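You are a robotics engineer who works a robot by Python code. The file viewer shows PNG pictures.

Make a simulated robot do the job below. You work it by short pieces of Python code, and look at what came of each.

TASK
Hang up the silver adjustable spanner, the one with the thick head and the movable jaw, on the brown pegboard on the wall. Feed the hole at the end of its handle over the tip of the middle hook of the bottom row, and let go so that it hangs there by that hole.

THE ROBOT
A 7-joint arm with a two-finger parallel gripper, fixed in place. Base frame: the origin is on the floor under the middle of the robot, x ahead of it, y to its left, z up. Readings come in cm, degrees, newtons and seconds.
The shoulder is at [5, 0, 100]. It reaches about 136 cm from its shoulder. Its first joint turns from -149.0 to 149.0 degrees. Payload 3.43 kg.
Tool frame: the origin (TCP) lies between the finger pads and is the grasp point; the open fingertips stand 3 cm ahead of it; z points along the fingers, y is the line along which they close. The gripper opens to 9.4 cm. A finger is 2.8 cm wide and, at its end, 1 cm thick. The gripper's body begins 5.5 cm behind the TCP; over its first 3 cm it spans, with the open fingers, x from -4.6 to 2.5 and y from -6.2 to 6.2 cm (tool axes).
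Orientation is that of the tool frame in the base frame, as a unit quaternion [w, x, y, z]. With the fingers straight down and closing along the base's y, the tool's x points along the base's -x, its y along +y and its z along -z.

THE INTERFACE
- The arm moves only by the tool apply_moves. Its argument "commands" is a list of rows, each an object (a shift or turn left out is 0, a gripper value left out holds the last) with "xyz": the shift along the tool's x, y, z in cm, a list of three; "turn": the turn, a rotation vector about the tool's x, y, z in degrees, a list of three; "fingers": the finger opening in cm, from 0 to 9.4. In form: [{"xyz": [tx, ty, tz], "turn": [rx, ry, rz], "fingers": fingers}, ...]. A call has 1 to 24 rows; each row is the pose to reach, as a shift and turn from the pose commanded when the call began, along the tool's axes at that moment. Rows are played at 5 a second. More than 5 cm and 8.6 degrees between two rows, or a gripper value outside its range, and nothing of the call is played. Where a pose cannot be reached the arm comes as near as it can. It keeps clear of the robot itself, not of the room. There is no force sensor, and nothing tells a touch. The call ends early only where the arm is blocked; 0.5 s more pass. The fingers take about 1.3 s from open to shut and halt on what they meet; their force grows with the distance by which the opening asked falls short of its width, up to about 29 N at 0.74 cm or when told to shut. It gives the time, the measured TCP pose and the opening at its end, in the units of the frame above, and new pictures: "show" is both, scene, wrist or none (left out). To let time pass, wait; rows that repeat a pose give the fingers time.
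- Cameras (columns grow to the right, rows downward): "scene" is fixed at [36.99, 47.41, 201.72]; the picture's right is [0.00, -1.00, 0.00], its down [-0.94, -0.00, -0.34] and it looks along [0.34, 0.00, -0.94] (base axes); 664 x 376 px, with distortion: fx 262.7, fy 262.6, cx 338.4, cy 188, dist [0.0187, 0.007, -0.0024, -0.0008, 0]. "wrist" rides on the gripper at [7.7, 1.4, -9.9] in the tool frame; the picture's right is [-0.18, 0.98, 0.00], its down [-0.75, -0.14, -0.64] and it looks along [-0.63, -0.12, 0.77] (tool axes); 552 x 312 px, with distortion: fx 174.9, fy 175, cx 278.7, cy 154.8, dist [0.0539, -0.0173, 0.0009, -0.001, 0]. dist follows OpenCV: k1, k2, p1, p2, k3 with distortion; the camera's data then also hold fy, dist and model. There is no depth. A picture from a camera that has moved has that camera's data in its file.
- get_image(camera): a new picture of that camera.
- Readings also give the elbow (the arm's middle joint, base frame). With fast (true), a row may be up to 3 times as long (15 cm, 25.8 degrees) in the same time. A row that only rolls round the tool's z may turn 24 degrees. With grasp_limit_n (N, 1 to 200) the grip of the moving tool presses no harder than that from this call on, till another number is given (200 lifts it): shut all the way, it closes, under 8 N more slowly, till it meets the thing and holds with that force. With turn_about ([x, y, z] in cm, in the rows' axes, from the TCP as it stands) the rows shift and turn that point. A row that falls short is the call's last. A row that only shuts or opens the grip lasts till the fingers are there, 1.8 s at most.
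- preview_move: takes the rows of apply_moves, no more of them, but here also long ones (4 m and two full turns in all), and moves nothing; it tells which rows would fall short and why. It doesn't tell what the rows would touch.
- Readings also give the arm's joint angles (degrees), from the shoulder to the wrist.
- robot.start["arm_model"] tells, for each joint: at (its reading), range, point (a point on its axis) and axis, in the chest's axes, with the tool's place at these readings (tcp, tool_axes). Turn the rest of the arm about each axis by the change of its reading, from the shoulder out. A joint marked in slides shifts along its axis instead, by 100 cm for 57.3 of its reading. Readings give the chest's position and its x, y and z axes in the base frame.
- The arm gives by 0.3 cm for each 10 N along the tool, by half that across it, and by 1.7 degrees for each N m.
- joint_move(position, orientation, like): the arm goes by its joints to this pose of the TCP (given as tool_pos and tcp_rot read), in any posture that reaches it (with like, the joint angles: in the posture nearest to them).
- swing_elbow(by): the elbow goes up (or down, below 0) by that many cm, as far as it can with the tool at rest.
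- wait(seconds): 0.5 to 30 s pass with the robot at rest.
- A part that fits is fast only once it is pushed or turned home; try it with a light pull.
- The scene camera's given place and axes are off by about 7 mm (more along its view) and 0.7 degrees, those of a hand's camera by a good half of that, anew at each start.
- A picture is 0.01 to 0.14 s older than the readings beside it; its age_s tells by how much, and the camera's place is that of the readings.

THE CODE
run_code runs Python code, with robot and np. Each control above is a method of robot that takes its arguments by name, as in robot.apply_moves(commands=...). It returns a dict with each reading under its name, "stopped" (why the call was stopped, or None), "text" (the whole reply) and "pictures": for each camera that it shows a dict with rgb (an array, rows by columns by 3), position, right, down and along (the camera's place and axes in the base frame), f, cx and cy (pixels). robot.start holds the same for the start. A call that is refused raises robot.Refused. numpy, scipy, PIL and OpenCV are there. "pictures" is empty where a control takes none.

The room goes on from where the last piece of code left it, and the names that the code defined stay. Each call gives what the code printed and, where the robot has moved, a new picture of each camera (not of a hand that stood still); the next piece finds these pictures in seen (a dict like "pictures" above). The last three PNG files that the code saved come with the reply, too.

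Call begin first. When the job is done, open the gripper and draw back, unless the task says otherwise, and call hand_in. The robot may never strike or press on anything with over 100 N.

Request:
begin()

```text
The code runs in /workdir/runs/start0.
clock: 0.0
tool_pos: [83.47, 50.37, 113.69]
tcp_rot: [0.0, 0.0, 1.0, 0.0]
opening: 9.38
joint angles: [-32.7, 109.9, 15.3, 12.9, 0.0, -109.9, 32.7]
elbow: [75.59, 45.33, 129.97]
chest position: [0.01, -0.05, 100.01]
chest axes: [[1.0, 0.0, 0.0], [0.0, 1.0, 0.0], [0.0, 0.0, 1.0]]
at 0 s; pictures: scene, wrist
```

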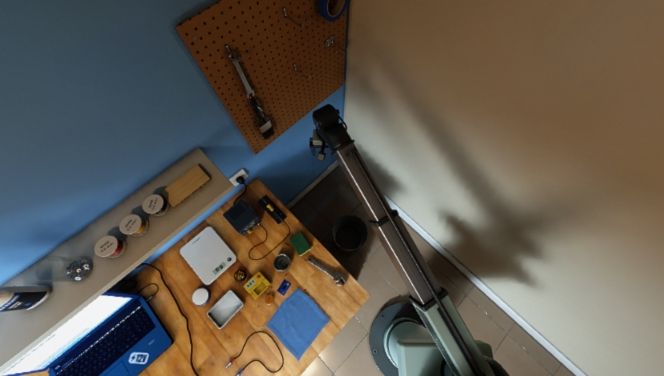

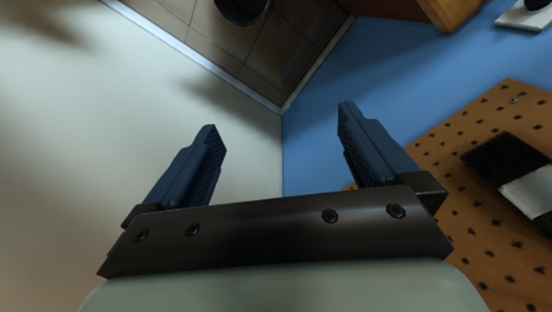

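```python
import cv2, json
from PIL import Image
for k,v in robot.start.items():
    if k!='pictures': print(k, v)
for c,p in robot.start['pictures'].items():
    print(c,{k:v for k,v in p.items() if k!='rgb'})
im=robot.start['pictures']['scene']['rgb']
Image.fromarray(im).resize((664*3,376*3),Image.LANCZOS).save('scene_big.png')
Image.fromarray(im[0:170,160:370]).resize((210*6,170*6),Image.LANCZOS).save('board.png')
Image.fromarray(im[190:376,200:400]).resize((200*6,186*6),Image.LANCZOS).save('desk.png')
```

```text
stopped None
text clock: 0.0
tool_pos: [83.47, 50.37, 113.69]
tcp_rot: [0.0, 0.0, 1.0, 0.0]
opening: 9.38
joint angles: [-32.7, 109.9, 15.3, 12.9, 0.0, -109.9, 32.7]
elbow: [75.59, 45.33, 129.97]
chest position: [0.01, -0.05, 100.01]
chest axes: [[1.0, 0.0, 0.0], [0.0, 1.0, 0.0], [0.0, 0.0, 1.0]]
clock 0.0
tool_pos [83.47, 50.37, 113.69]
tcp_rot [0.0, 0.0, 1.0, 0.0]
opening 9.38
joint angles [-32.7, 109.9, 15.3, 12.9, 0.0, -109.9, 32.7]
elbow [75.59, 45.33, 129.97]
chest position [0.01, -0.05, 100.01]
chest axes [[1.0, 0.0, 0.0], [0.0, 1.0, 0.0], [0.0, 0.0, 1.0]]
arm_model {'at': [-32.67, 109.86, 15.27, 12.92, 0.0, -109.86, 32.68], 'range': [[-147.0, 147.0], [38.0, 138.0], [0.0, 19.0], [0.0, 19.0], [-164.0, 164.0], [-115.0, 115.0], [-172.0, 172.0]], 'point': [[5.0, 0.0, -13.0], [5.0, 0.0, 0.0], [56.19, 32.83, 21.97], [75.62, 45.29, 30.3], [75.62, 45.29, 30.3], [83.54, 50.36, 33.7], [83.54, 50.36, 27.2]], 'axis': [[0.0, 0.0, -1.0], [0.5398, -0.8418, 0.0], [0.7917, 0.5077, 0.3397], [0.7917, 0.5077, 0.3397], [0.7917, 0.5077, 0.3397], [0.5398, -0.8418, 0.0], [0.0, 0.0, -1.0]], 'slides': [False, False, True, True, False, False, False], 'tcp': [83.54, 50.36, 13.7], 'tool_axes': [[-1.0, 0.0001, 0.0], [0.0001, 1.0, 0.0], [0.0, 0.0, -1.0]]}
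scene {'position': array([ 36.99,  47.41, 201.72]), 'right': array([ 6.e-04, -1.e+00,  0.e+00]), 'down': array([-9.410e-01, -6.000e-04, -3.384e-01]), 'along': array([ 3.384e-01,  2.000e-04, -9.410e-01]), 'f': 262.7, 'cx': 338.4, 'cy': 188.0, 'fy': 262.6, 'dist': array([ 0.0187,  0.007 , -0.0024, -0.0008,  0.    ]), 'model': 'radial', 'age_s': 0.026}
wrist {'position': array([ 75.66,  51.84, 123.73]), 'right': array([ 1.847e-01,  9.828e-01, -7.000e-04]), 'down': array([ 0.7536, -0.1413,  0.6419]), 'along': array([ 0.6308, -0.1191, -0.7667]), 'f': 174.9, 'cx': 278.7, 'cy': 154.8, 'fy': 175.0, 'dist': array([ 0.0539, -0.0173,  0.0009, -0.001 ,  0.    ]), 'model': 'radial', 'age_s': 0.019}
at 0 s; pictures: scene_big.png, board.png, desk.png
```

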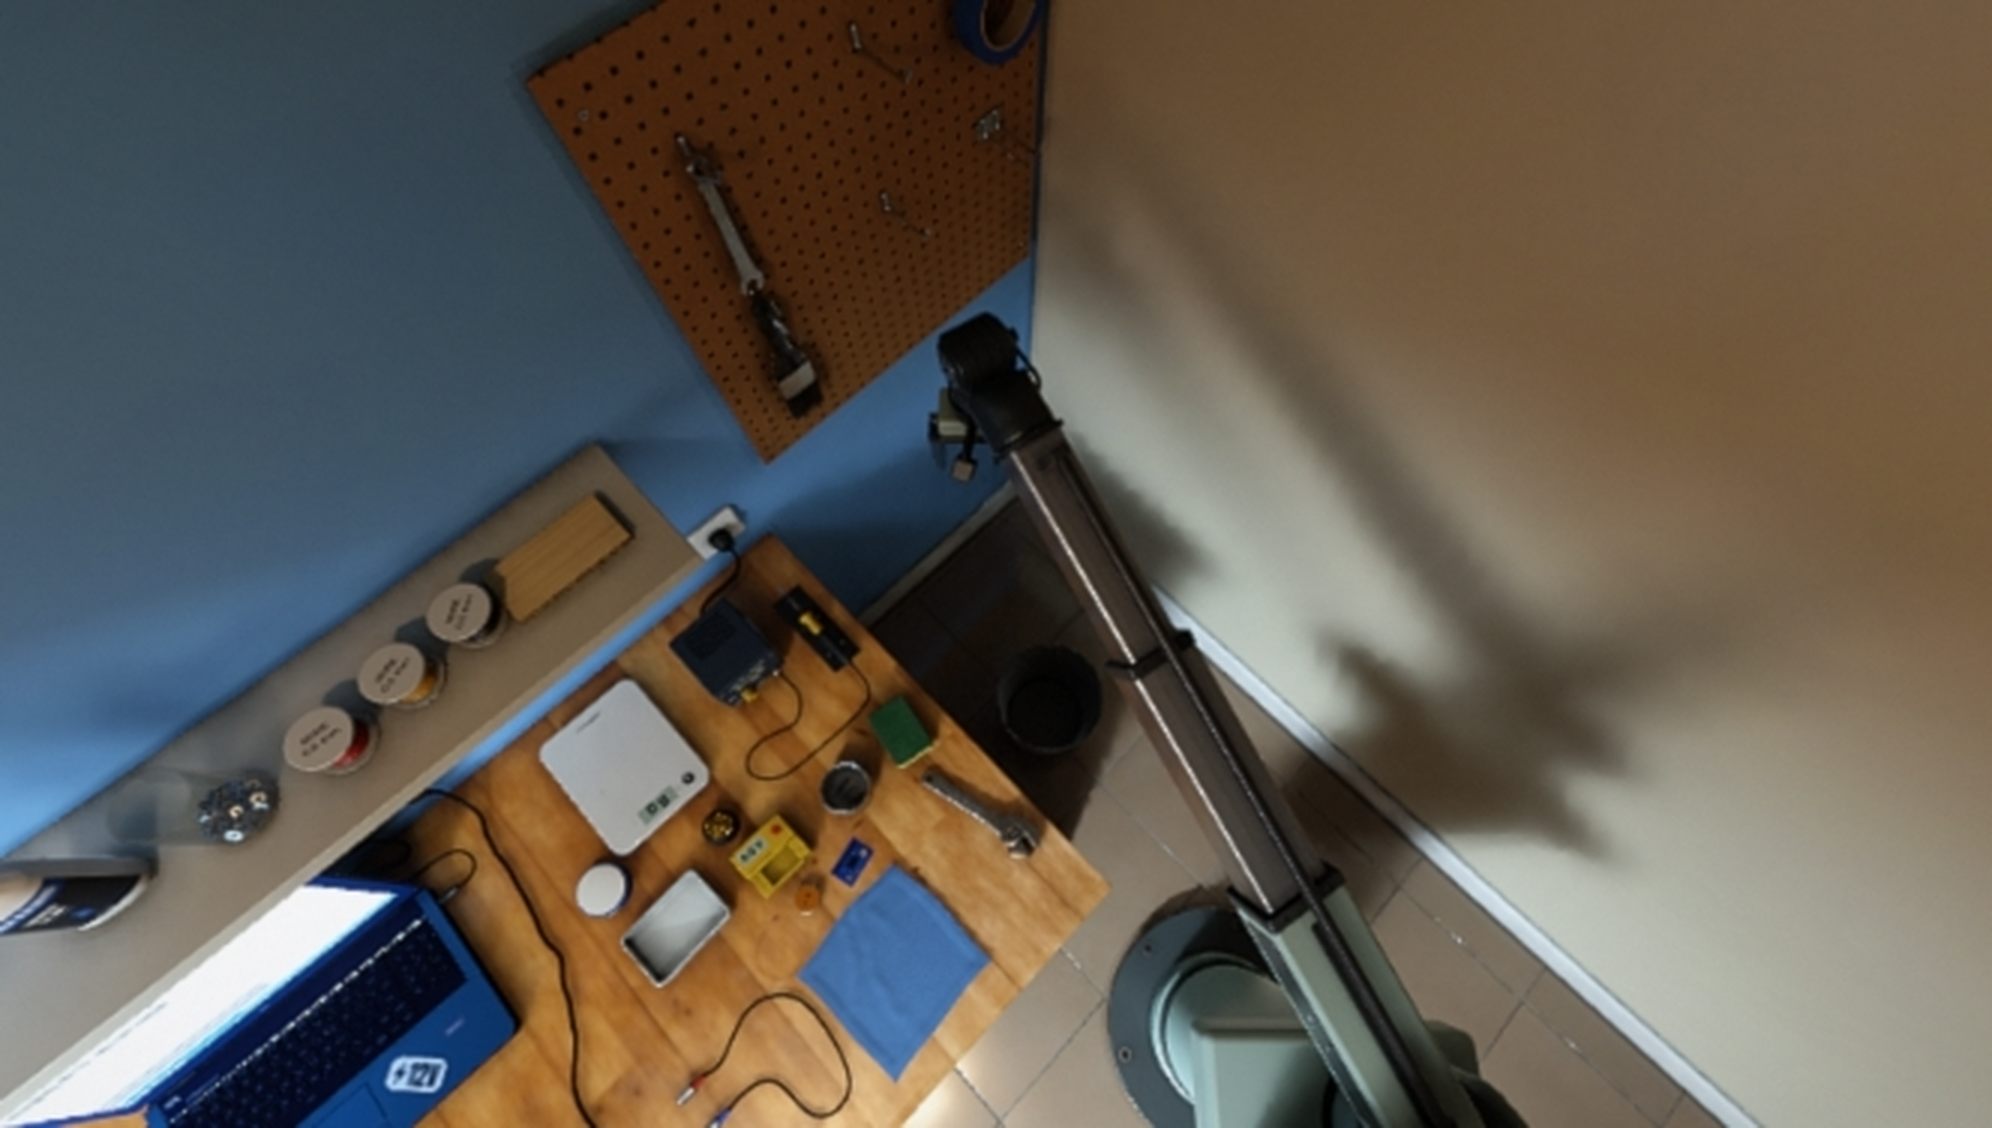

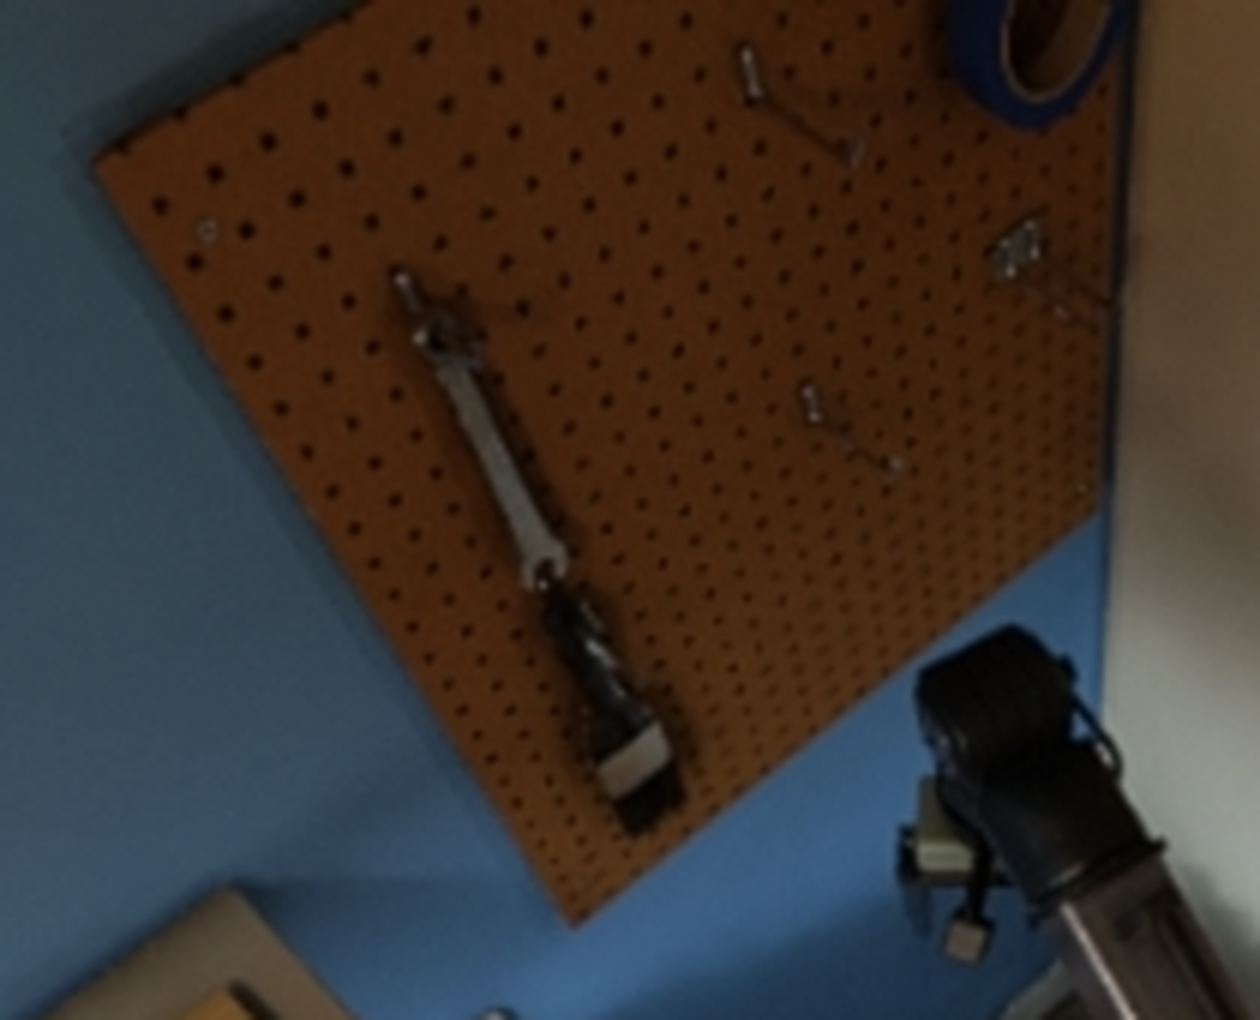

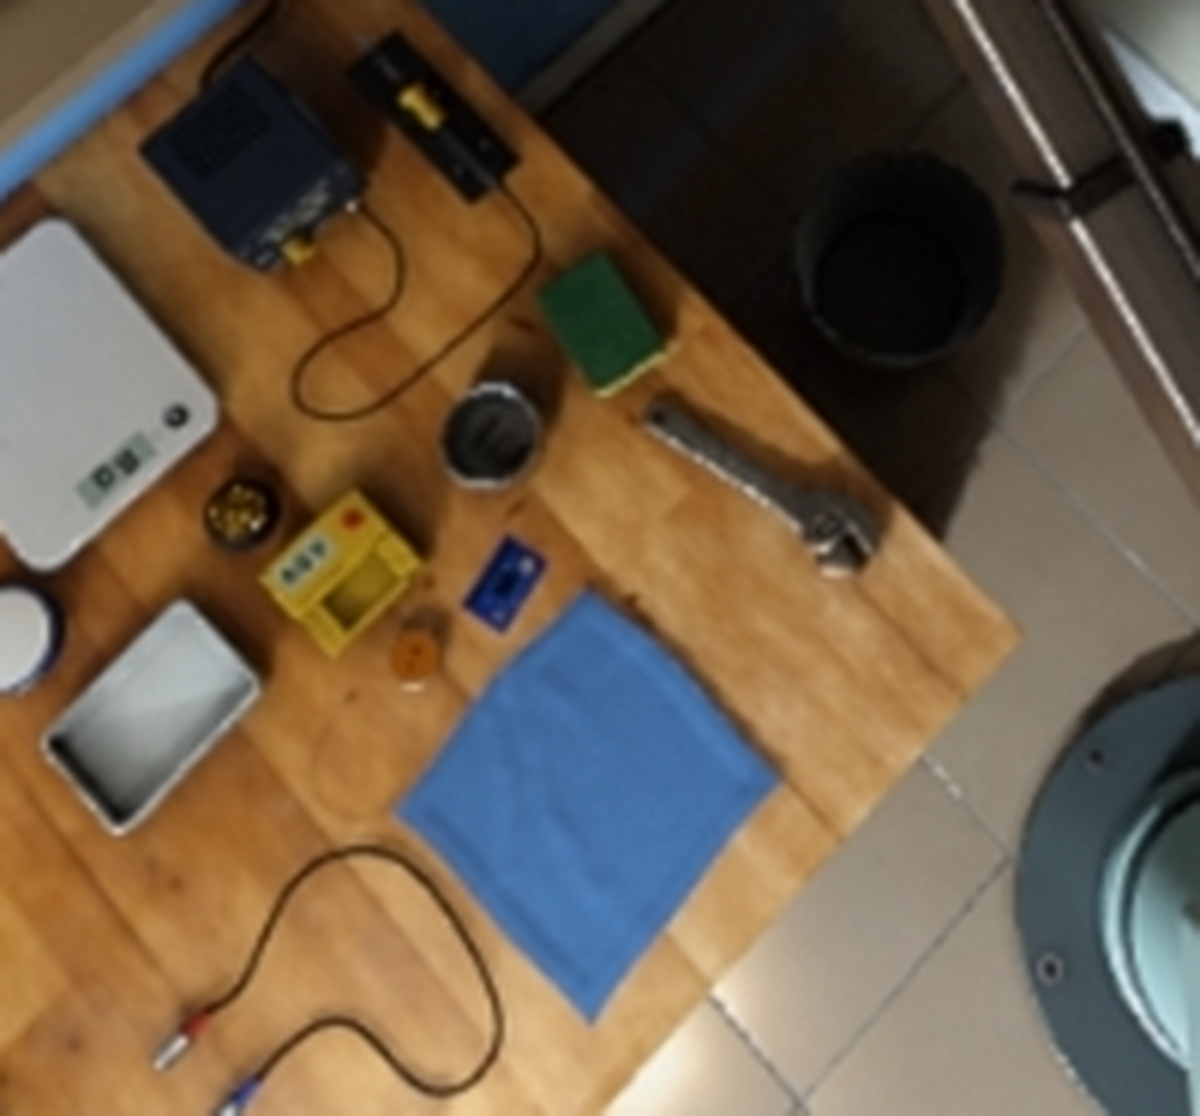

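```python
from scipy.spatial.transform import Rotation as Rot
np.set_printoptions(precision=2,suppress=True)
def Kof(p): return np.array([[p['f'],0,p['cx']],[0,p['fy'],p['cy']],[0,0,1.]])
def Rof(p): return np.array([p['right'],p['down'],p['along']]).T
def ray(p,u,v):
    n=cv2.undistortPointsIter(np.array([[[u,v]]],float),Kof(p),np.array(p['dist']),None,None,(3,100,1e-9))[0,0]
    d=Rof(p)@np.array([n[0],n[1],1]);return np.array(p['position'],float),d/np.linalg.norm(d)
def onplane(p,u,v,n,c):
    o,d=ray(p,u,v);n=np.array(n,float);return o+d*(c-o@n)/(d@n)
def onz(p,u,v,z): return onplane(p,u,v,[0,0,1],z)
def proj(p,X):
    X=np.atleast_2d(np.array(X,float));c=(X-p['position'])@Rof(p)
    return cv2.projectPoints(c,np.zeros(3),np.zeros(3),Kof(p),np.array(p['dist']))[0][:,0]
def tri(obs):
    A=np.zeros((3,3));b=np.zeros(3);rs=[ray(*o) for o in obs]
    for o,d in rs:
        M=np.eye(3)-np.outer(d,d);A+=M;b+=M@o
    X=np.linalg.solve(A,b);return X,[round(float(np.linalg.norm(np.cross(X-o,d))),2) for o,d in rs]
def q2R(q): return Rot.from_quat([q[1],q[2],q[3],q[0]]).as_matrix()
def R2q(R):
    q=Rot.from_matrix(R).as_quat();return [float(q[3]),float(q[0]),float(q[1]),float(q[2])]
S0=robot.start['pictures']['scene'];W0=robot.start['pictures']['wrist']
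print('floor blue',onz(S0,290,207,0),onz(S0,337,168,0))
print('floor beige',onz(S0,385,201,0),onz(S0,577,375,0))
print('floor corner',tri([(S0,338,165),(W0,281,108)]))
for z in (72,75,78):
  print(z,'desk',onz(S0,370,295.5,z),onz(S0,257,178,z),onz(S0,301,375,z),'spanner',onz(S0,309.5,259,z),onz(S0,342,283,z))
print('board corner',tri([(S0,255.5,154.5),(W0,507,78)]))
print('brush',tri([(S0,265.5,139),(W0,506,129)]))
```

```text
floor blue [93.43 85.9   0.  ] [127.36  48.64   0.  ]
floor beige [98.46 10.08  0.  ] [ -16.95 -104.06    0.  ]
floor corner (array([101.01,  47.66,  65.89]), [1.19, 1.19])
72 desk [31.39 32.95 72.  ] [89.22 90.62 72.  ] [ 1.02 62.85 72.  ] spanner [47.52 61.22 72.  ] [36.74 45.72 72.  ]
75 desk [31.52 33.29 75.  ] [88.01 89.62 75.  ] [ 1.85 62.5  75.  ] spanner [47.28 60.9  75.  ] [36.75 45.76 75.  ]
78 desk [31.65 33.62 78.  ] [86.8  88.62 78.  ] [ 2.68 62.14 78.  ] spanner [47.04 60.58 78.  ] [36.75 45.8  78.  ]
board corner (array([91.17, 84.86, 94.72]), [0.3, 0.3])
brush (array([ 93.77,  78.36, 103.69]), [0.43, 0.43])
at 0 s; pictures: none, as the robot has not moved
```

```python
A=np.array([1,1,0])/2**.5;B=np.array([-1,1,0])/2**.5;Z=np.array([0,0,1.])
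ROOM=np.array([A,B,Z]).T
def room(X): return np.array(X)@ROOM
def base(a,b,z): return ROOM@np.array([a,b,z],float)
for nm,(u,v) in dict(hook=(295.5,69.5),hooktop=(294.5,64.5),up=(285.5,16.5),right=(330,42),BL=(255.5,154.5),BR=(343,86),TL=(175.5,27.5),brush=(250.5,98),ring=(231,55)).items():
    print(nm,room(onplane(S0,u,v,A,124)))
AM=robot.start['arm_model']
def fk(q):
    T=np.eye(4);pts=[]
    for i in range(7):
        d=q[i]-AM['at'][i];ax=np.array(AM['axis'][i]);ax=ax/np.linalg.norm(ax);p=np.array(AM['point'][i]);M=np.eye(4)
        if AM['slides'][i]: M[:3,3]=ax*d*100/57.3
        else:
            R=Rot.from_rotvec(ax*np.radians(d)).as_matrix();M[:3,:3]=R;M[:3,3]=p-R@p
        T=T@M;pts.append(T[:3,:3]@p+T[:3,3]+[0,0,100])
    return T[:3,:3]@np.array(AM['tcp'])+T[:3,3]+[0,0,100],T[:3,:3]@np.array(AM['tool_axes']).T,pts
from scipy.optimize import least_squares
RG=np.array(AM['range'])
def ik(p,R,q0):
    def f(q):
        P,Q,_=fk(q);return np.r_[P-p,30*Rot.from_matrix(Q@R.T).as_rotvec(),0.001*(q[2]-q[3])]
    r=least_squares(f,np.clip(q0,RG[:,0]+1e-3,RG[:,1]-1e-3),bounds=(RG[:,0],RG[:,1]));return r.x,np.linalg.norm(r.fun[:6])
ST=dict(p=np.array(robot.start['tool_pos'],float),R=q2R(robot.start['tcp_rot']),last=robot.start)
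def rows_to(p,R,step=3.0,astep=6.0,fingers=None,p0=None,R0=None):
    p0=ST['p'] if p0 is None else p0;R0=ST['R'] if R0 is None else R0
    d=R0.T@(np.array(p)-p0);rv=np.degrees(Rot.from_matrix(R0.T@R).as_rotvec())
    n=max(1,int(np.ceil(max(np.linalg.norm(d)/step,np.linalg.norm(rv)/astep))))
    return d,rv,n
def go(p=None,R=None,step=3.0,astep=6.0,fingers=None,show='both',quiet=False,**kw):
    p=ST['p'].copy() if p is None else np.array(p,float);R=ST['R'].copy() if R is None else R
    while True:
        d,rv,n=rows_to(p,R,step,astep);m=min(n,24)
        rows=[dict(xyz=(d*i/n).tolist(),turn=(rv*i/n).tolist()) for i in range(1,m+1)]
        if fingers is not None:
            for r_ in rows:r_['fingers']=fingers
        r=robot.apply_moves(commands=rows,show=show if m==n else 'none',**kw)
        ST['p']=ST['p']+ST['R']@(d*m/n);ST['R']=ST['R']@Rot.from_rotvec(np.radians(rv*m/n)).as_matrix();ST['last']=r
        ep=np.array(r['tool_pos'])-ST['p'];er=np.degrees(Rot.from_matrix(ST['R'].T@q2R(r['tcp_rot'])).as_rotvec())
        if r['stopped'] or np.linalg.norm(ep)>1 or np.linalg.norm(er)>3:
            print('!!!',r['text'],ep,er);raise RuntimeError('stopped or off')
        if m==n:break
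    if not quiet: print('t',r['clock'],'pos',r['tool_pos'],'room',room(r['tool_pos']),'err',ep,er,'open',r['opening'],'q',r['joint angles'])
    return r
def prev(p,R):
    d,rv,n=rows_to(p,R);n=min(n,24)
    print(robot.preview_move(commands=[dict(xyz=(d*i/n).tolist(),turn=(rv*i/n).tolist()) for i in range(1,n+1)])['text'])
def Rzx(z,x):
    z=np.array(z,float);z/=np.linalg.norm(z);x=np.array(x,float);x-=z*(x@z);x/=np.linalg.norm(x);return np.array([x,np.cross(z,x),z]).T
def save(p,name,box=None,s=3,gamma=1.0):
    im=p['rgb']
    if box is not None: im=im[box[1]:box[3],box[0]:box[2]]
    im=(255*(im/255.)**gamma).astype(np.uint8)
    Image.fromarray(im).resize((im.shape[1]*s,im.shape[0]*s),Image.BICUBIC).save(name)
V={}
def keep(name,r):
    V[name]=dict(r['pictures']['wrist']);V[name]['tp']=np.array(r['tool_pos']);V[name]['tR']=q2R(r['tcp_rot']);V[name]['scene']=r['pictures'].get('scene');return V[name]
print(room(ST['p']))
```

```text
hook [124.   -34.28 123.82]
hooktop [124.   -34.29 126.18]
up [124.   -34.55 144.15]
right [124.   -52.32 124.42]
BL [124.    -4.53  95.94]
BR [124.   -60.17  94.08]
TL [124.    -5.11 157.11]
brush [124.   -13.76 125.88]
ring [124.   -14.07 143.8 ]
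[ 94.64 -23.41 113.69]
at 0 s; pictures: none, as the robot has not moved
```

```python
def Rp(deg,yaw=0):
    Ay=Rot.from_rotvec(Z*np.radians(yaw)).apply(A);t=np.radians(deg)
    return Rzx(Ay*np.sin(t)-Z*np.cos(t),-Ay*np.cos(t)-Z*np.sin(t))
p=base(98,-30,124);R=Rp(50)
print(ik(p,R,ST['last']['joint angles']))
prev(p,R)
r=go(p,R);w=keep('b1',r);save(w,'w.png',gamma=0.7)
```

```text
(array([-26.51, 113.83,  11.81,  11.81,  15.41, -66.12, -18.49]), np.float64(5.007408432531415e-11))
every row is in reach
t 2.9 pos [90.48, 48.07, 124.03] room [ 97.97 -29.99 124.03] err [-0.03 -0.01  0.03] [0.1  0.09 0.08] open 9.38 q [-26.5, 113.9, 13.0, 10.7, 15.4, -66.2, -18.5]
at 3 s; pictures: scene, wrist, w.png
```

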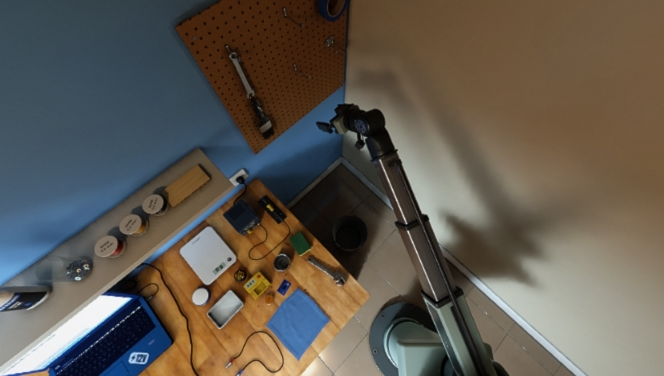

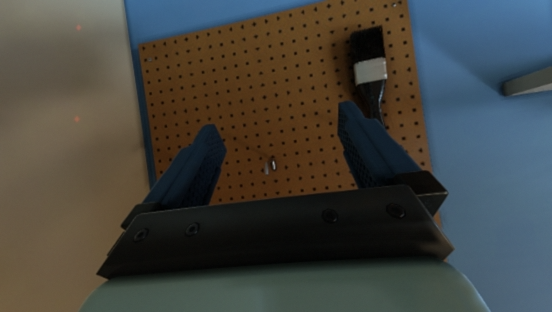

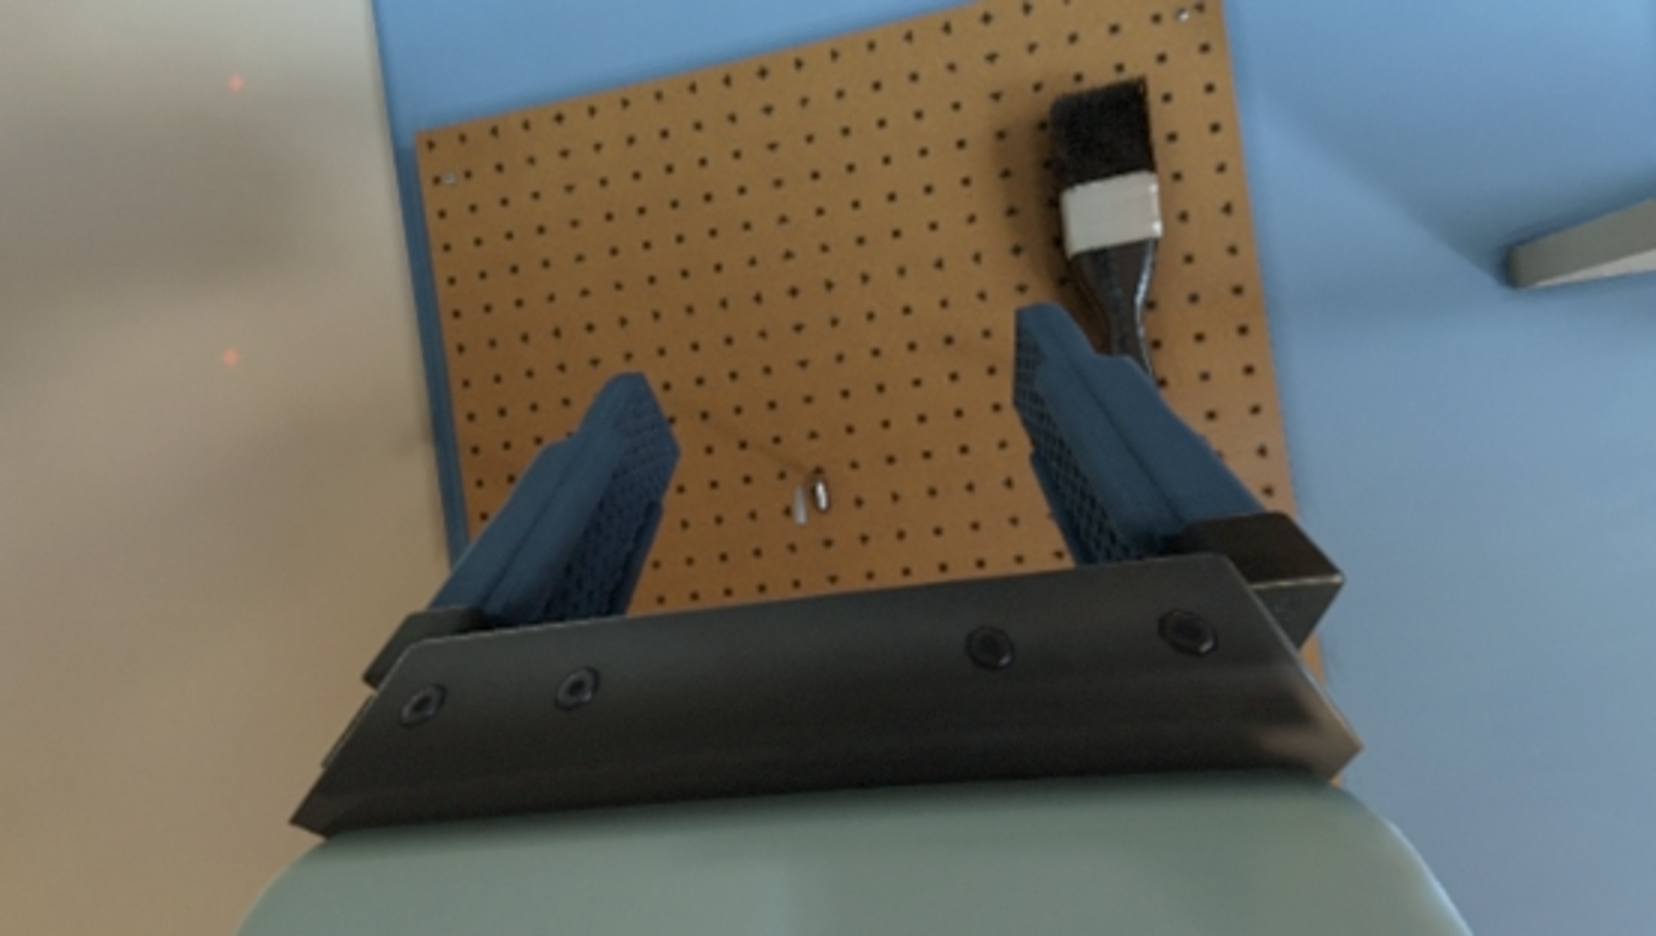

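```python
r=go(base(97,-32,132),Rp(85));w=keep('b2',r);save(w,'w.png',gamma=0.7)
```

```text
t 4.5 pos [91.24, 45.79, 132.09] room [ 96.89 -32.14 132.09] err [ 0.02 -0.17  0.09] [-0.03  0.04 -0.11] open 9.38 q [-23.7, 113.2, 11.3, 9.1, 39.2, -35.1, -35.7]
at 5 s; pictures: scene, wrist, w.png
```

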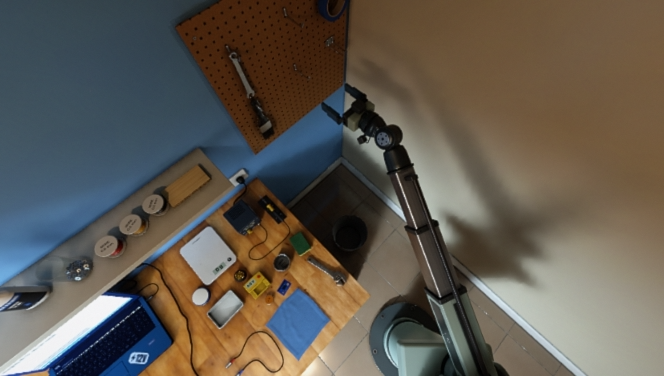

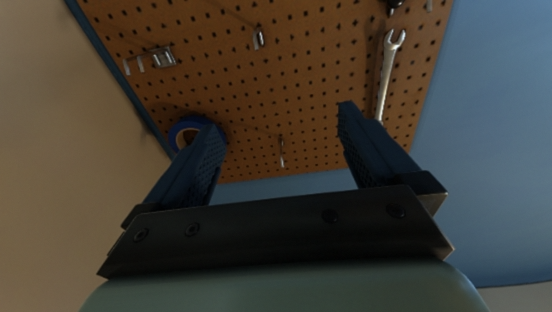

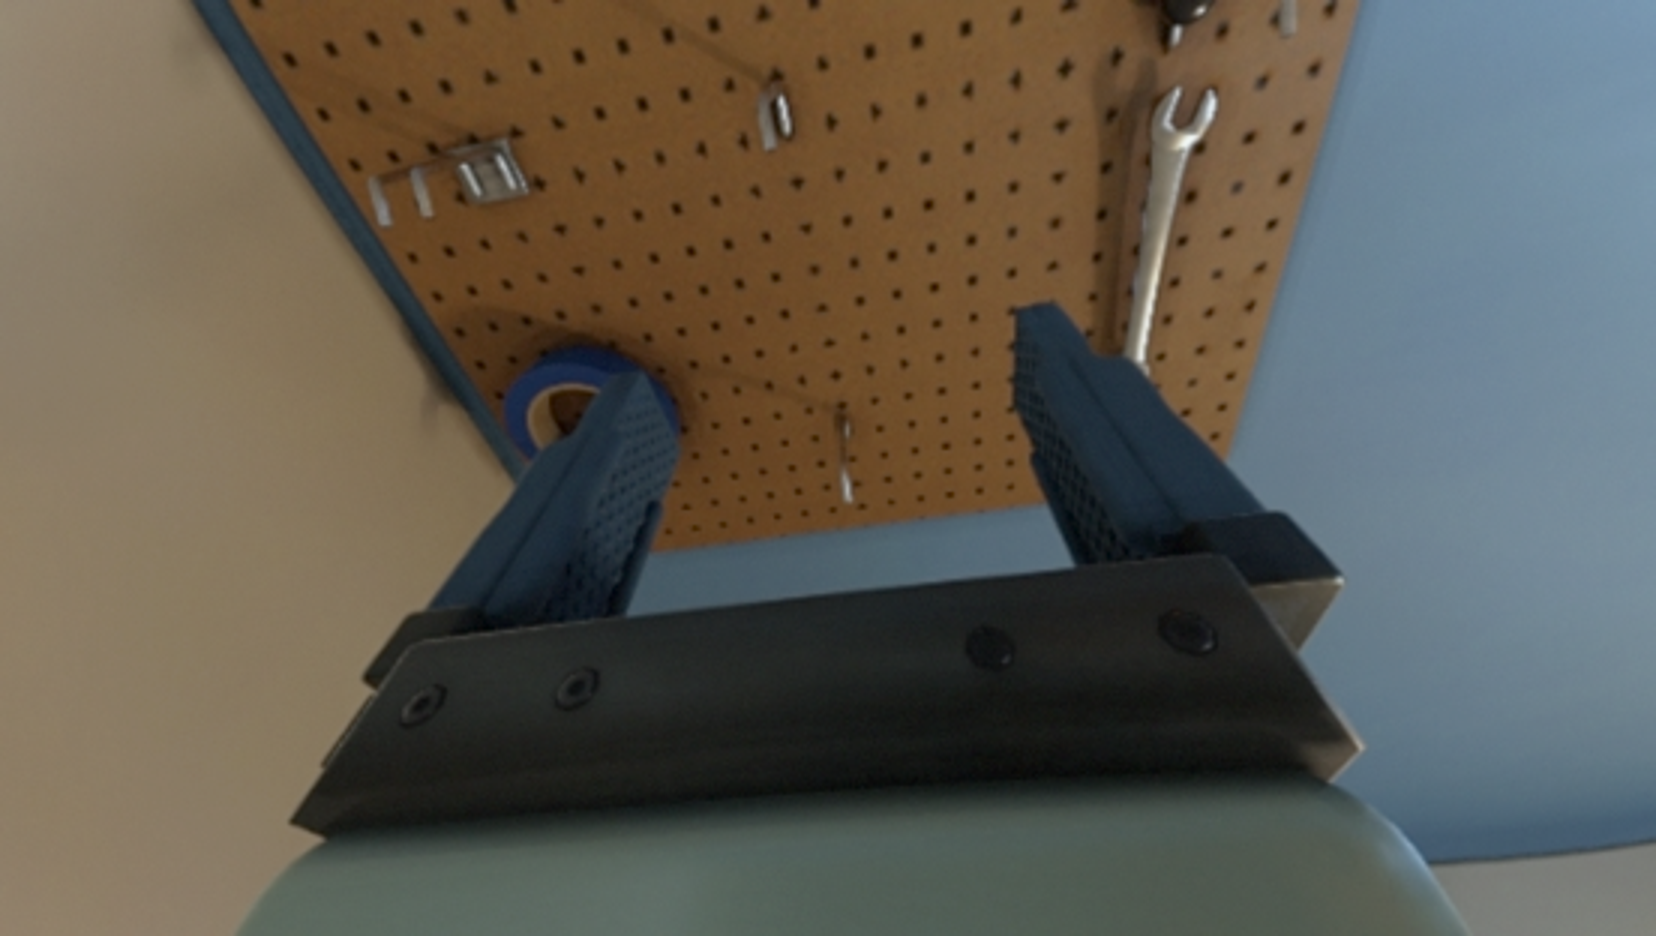

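```python
X,e=tri([(V['b1'],801/3-.5,521/3-.5),(V['b2'],769/3-.5,148/3-.5),(S0,309.3,76.6)]);print('tip',room(X),e)
X,e=tri([(V['b1'],822/3-.5,508/3-.5),(V['b2'],785/3-.5,136/3-.5),(S0,294.3,64.5)]);print('basetop',room(X),e)
r=go(base(106,-34,122),Rp(65));w=keep('b3',r);save(w,'w.png',gamma=0.7)
```

```text
tip [115.71 -34.52 126.88] [0.48, 0.14, 0.46]
basetop [123.58 -34.44 126.82] [0.47, 0.12, 0.5]
t 6.0 pos [98.87, 50.89, 122.16] room [105.9  -33.93 122.16] err [-0.12 -0.02  0.16] [-0.23 -0.2   0.06] open 9.38 q [-25.1, 108.9, 13.8, 11.7, 25.0, -47.9, -26.0]
at 6 s; pictures: scene, wrist, w.png
```

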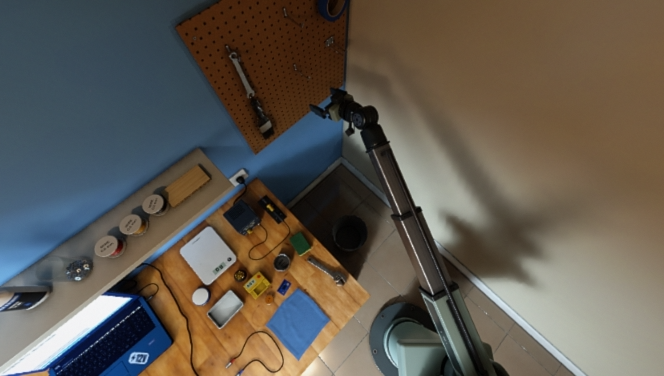

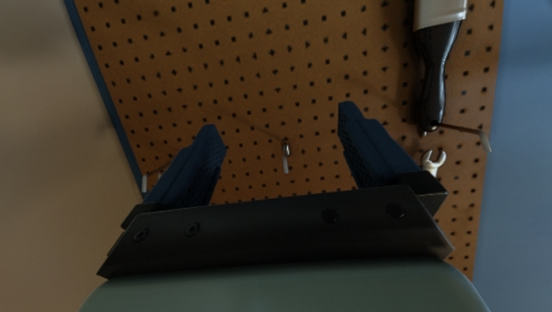

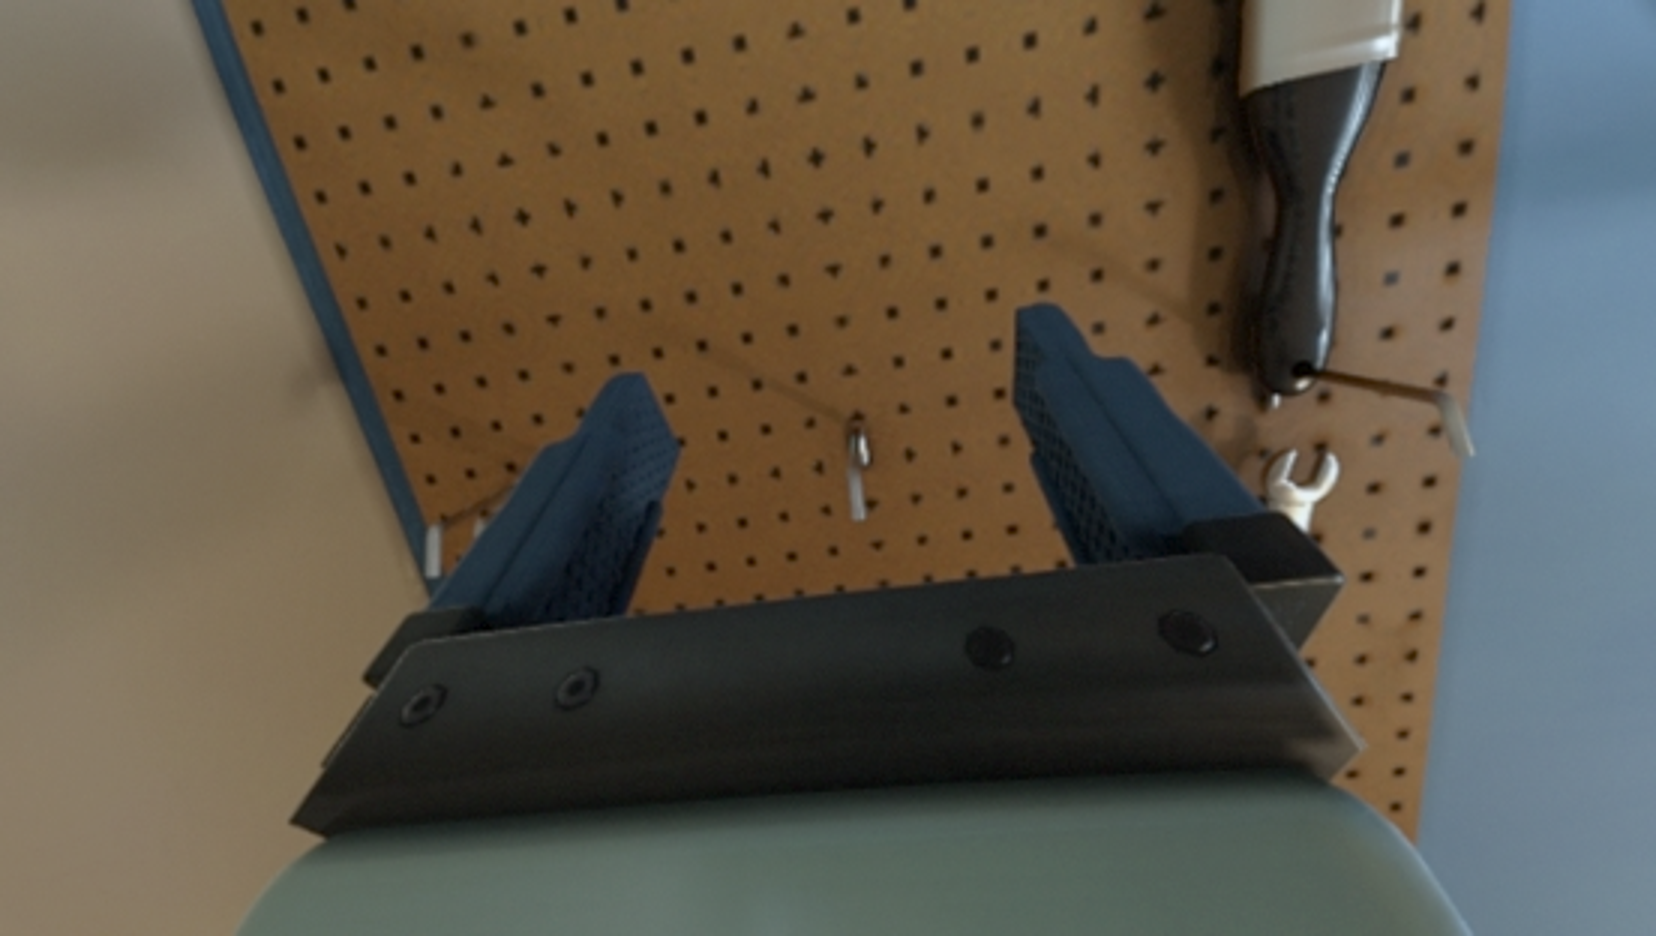

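```python
CAM=np.array([7.7,1.4,-9.9])
def camgo(c,R,**k): return go(c-R@CAM,R,**k)
r=go(base(101,-32,126),Rp(70),fingers=0.5,show='none')
Hk=base(117,-34.5,126)
def lookpose(yaw,pitch,dist,dz=0):
    Ay=Rot.from_rotvec(Z*np.radians(yaw)).apply(A);R=Rp(pitch,yaw);c=Hk-Ay*dist+Z*dz
    p=c-R@CAM;return p,R
p,R=lookpose(-50,80,15)
print(room(p),room(p+3*R[:,2]),ik(p,R,r['joint angles']))
r=go(p-4*A,R,show='none')
r=go(p,R);w=keep('b4',r);save(w,'w.png',gamma=0.7)
```

```text
t 7.5 pos [93.94, 48.9, 126.14] room [101.   -31.85 126.14] err [-0.11  0.11  0.14] [-0.19  0.05  0.08] open 0.49 q [-25.1, 111.5, 12.5, 10.4, 26.6, -45.9, -26.3]
[113.41 -32.4  131.86] [115.31 -34.67 131.34] (array([-36.93, 109.79,  15.57,  15.57, -57.99, -50.91,  54.11]), np.float64(2.1625624139394122e-11))
t 9.8 pos [100.47, 54.5, 132.15] room [109.58 -32.51 132.15] err [0.19 0.05 0.29] [-0.14 -0.25  0.21] open 0.49 q [-36.5, 110.6, 15.6, 13.5, -57.4, -50.8, 53.3]
t 10.5 pos [103.12, 57.32, 131.89] room [113.45 -32.39 131.89] err [0.01 0.04 0.03] [0.03 0.16 0.21] open 0.49 q [-37.0, 109.8, 16.6, 14.6, -57.8, -51.0, 54.1]
at 11 s; pictures: scene, wrist, w.png
```

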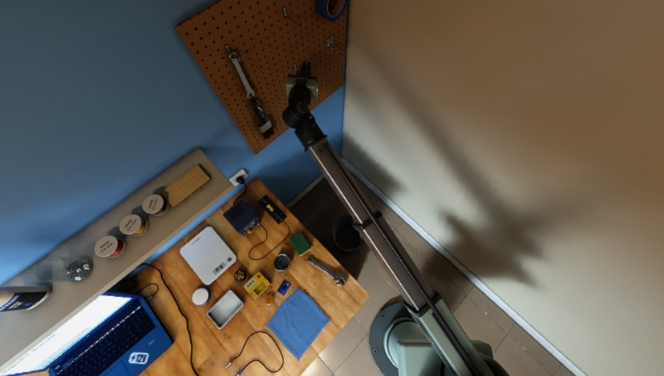

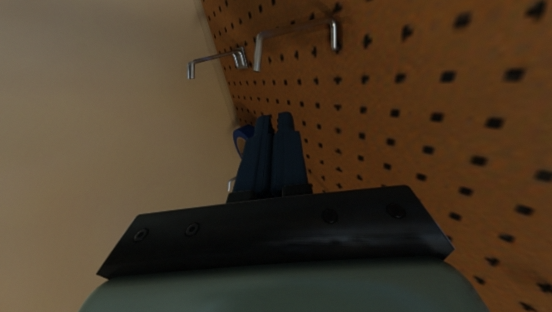

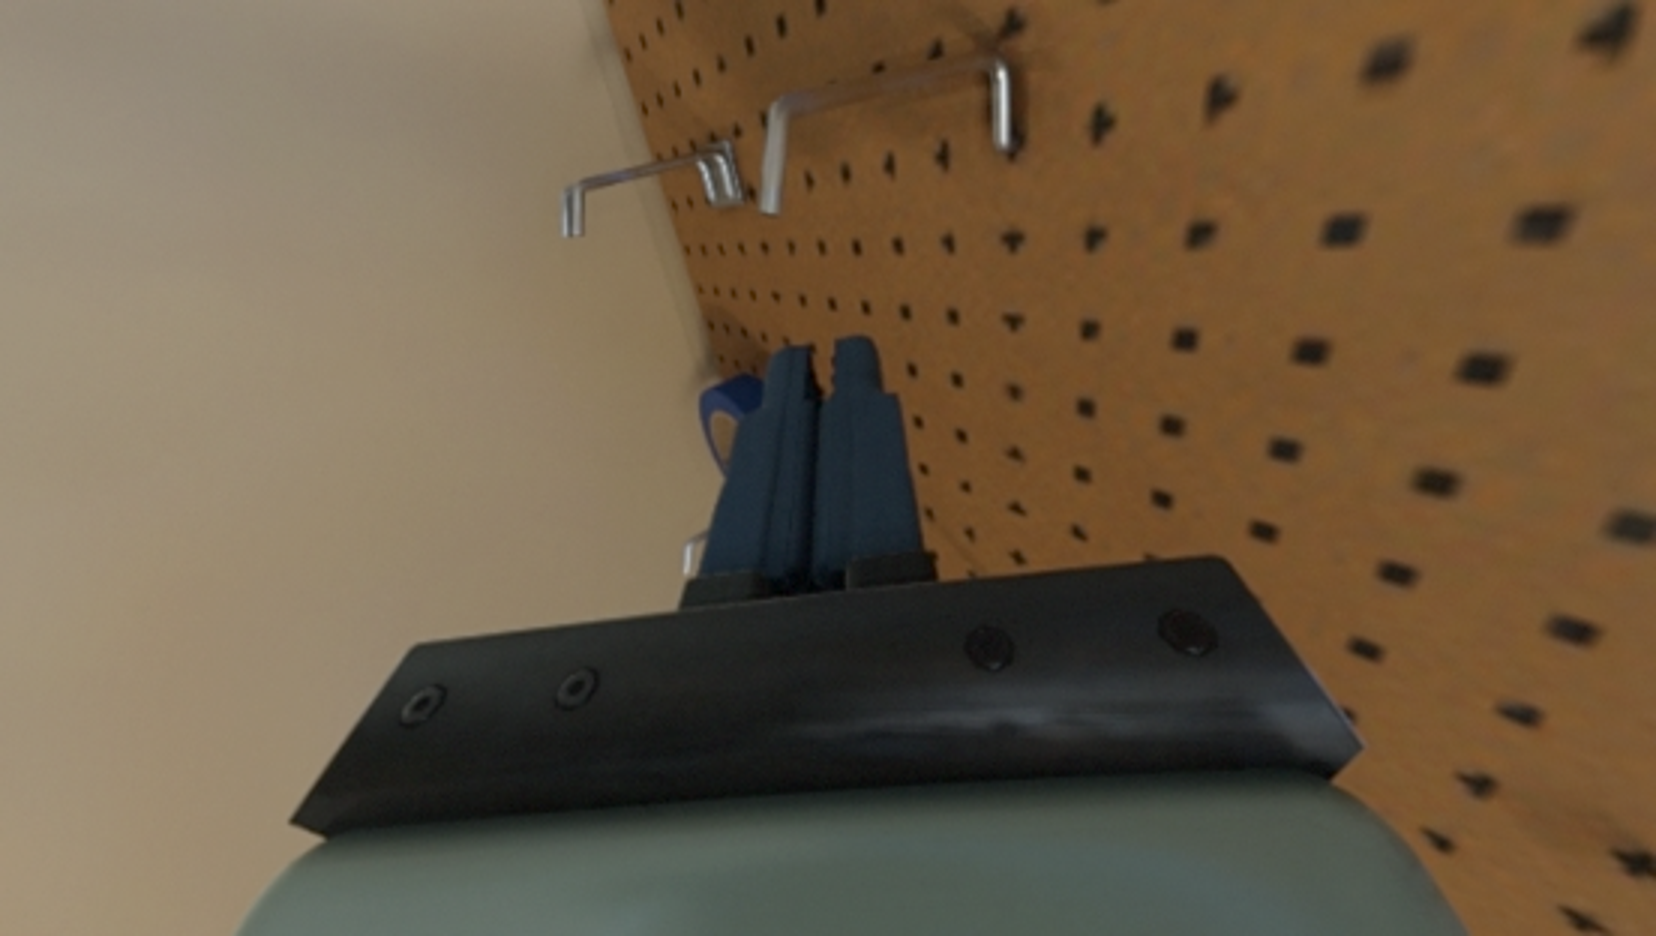

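```python
p,R=lookpose(-25,85,13,0.5);print(room(p))
r=go(p,R);w=keep('b5',r);save(w,'w5.png',gamma=0.7)
p,R=lookpose(28,85,13,0.5);print(room(p),room(p-20*R[:,2]))
r=go(p,R);w=keep('b6',r);save(w,'w6.png',gamma=0.7)
r=go(ST['p']-6*A,show='none')
p,R=lookpose(0,45,14,9);print(room(p),room(p+3*R[:,2]))
r=go(p-3*A,R);w=keep('b7',r);save(w,'w7.png',gamma=0.7)
```

```text
[114.17 -34.73 133.31]
t 12.0 pos [105.19, 56.18, 133.27] room [114.11 -34.66 133.27] err [-0.1   0.   -0.04] [-0.13 -0.11 -0.21] open 0.49 q [-31.2, 110.2, 15.7, 13.8, -24.6, -27.4, 22.8]
[115.48 -36.89 133.31] [ 97.89 -46.25 135.05]
t 14.2 pos [107.75, 55.53, 133.34] room [115.46 -36.93 133.34] err [ 0.01 -0.04  0.03] [ 0.05  0.06 -0.29] open 0.49 q [-20.6, 108.7, 17.9, 16.0, 70.6, -56.8, -64.1]
t 15.3 pos [103.46, 51.31, 133.44] room [109.44 -36.88 133.44] err [-0.04 -0.02  0.13] [-0.01 -0.12 -0.32] open 0.49 q [-19.2, 109.7, 16.5, 14.6, 70.7, -58.3, -63.4]
[115.45 -35.9  133.44] [117.57 -35.9  131.32]
t 17.5 pos [105.02, 54.19, 133.38] room [112.58 -35.94 133.38] err [ 0.12  0.06 -0.06] [-0.05  0.07 -0.17] open 0.49 q [-26.1, 115.4, 18.4, 16.6, 13.9, -72.5, -18.0]
at 18 s; pictures: scene, wrist, w5.png, w6.png, w7.png
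```

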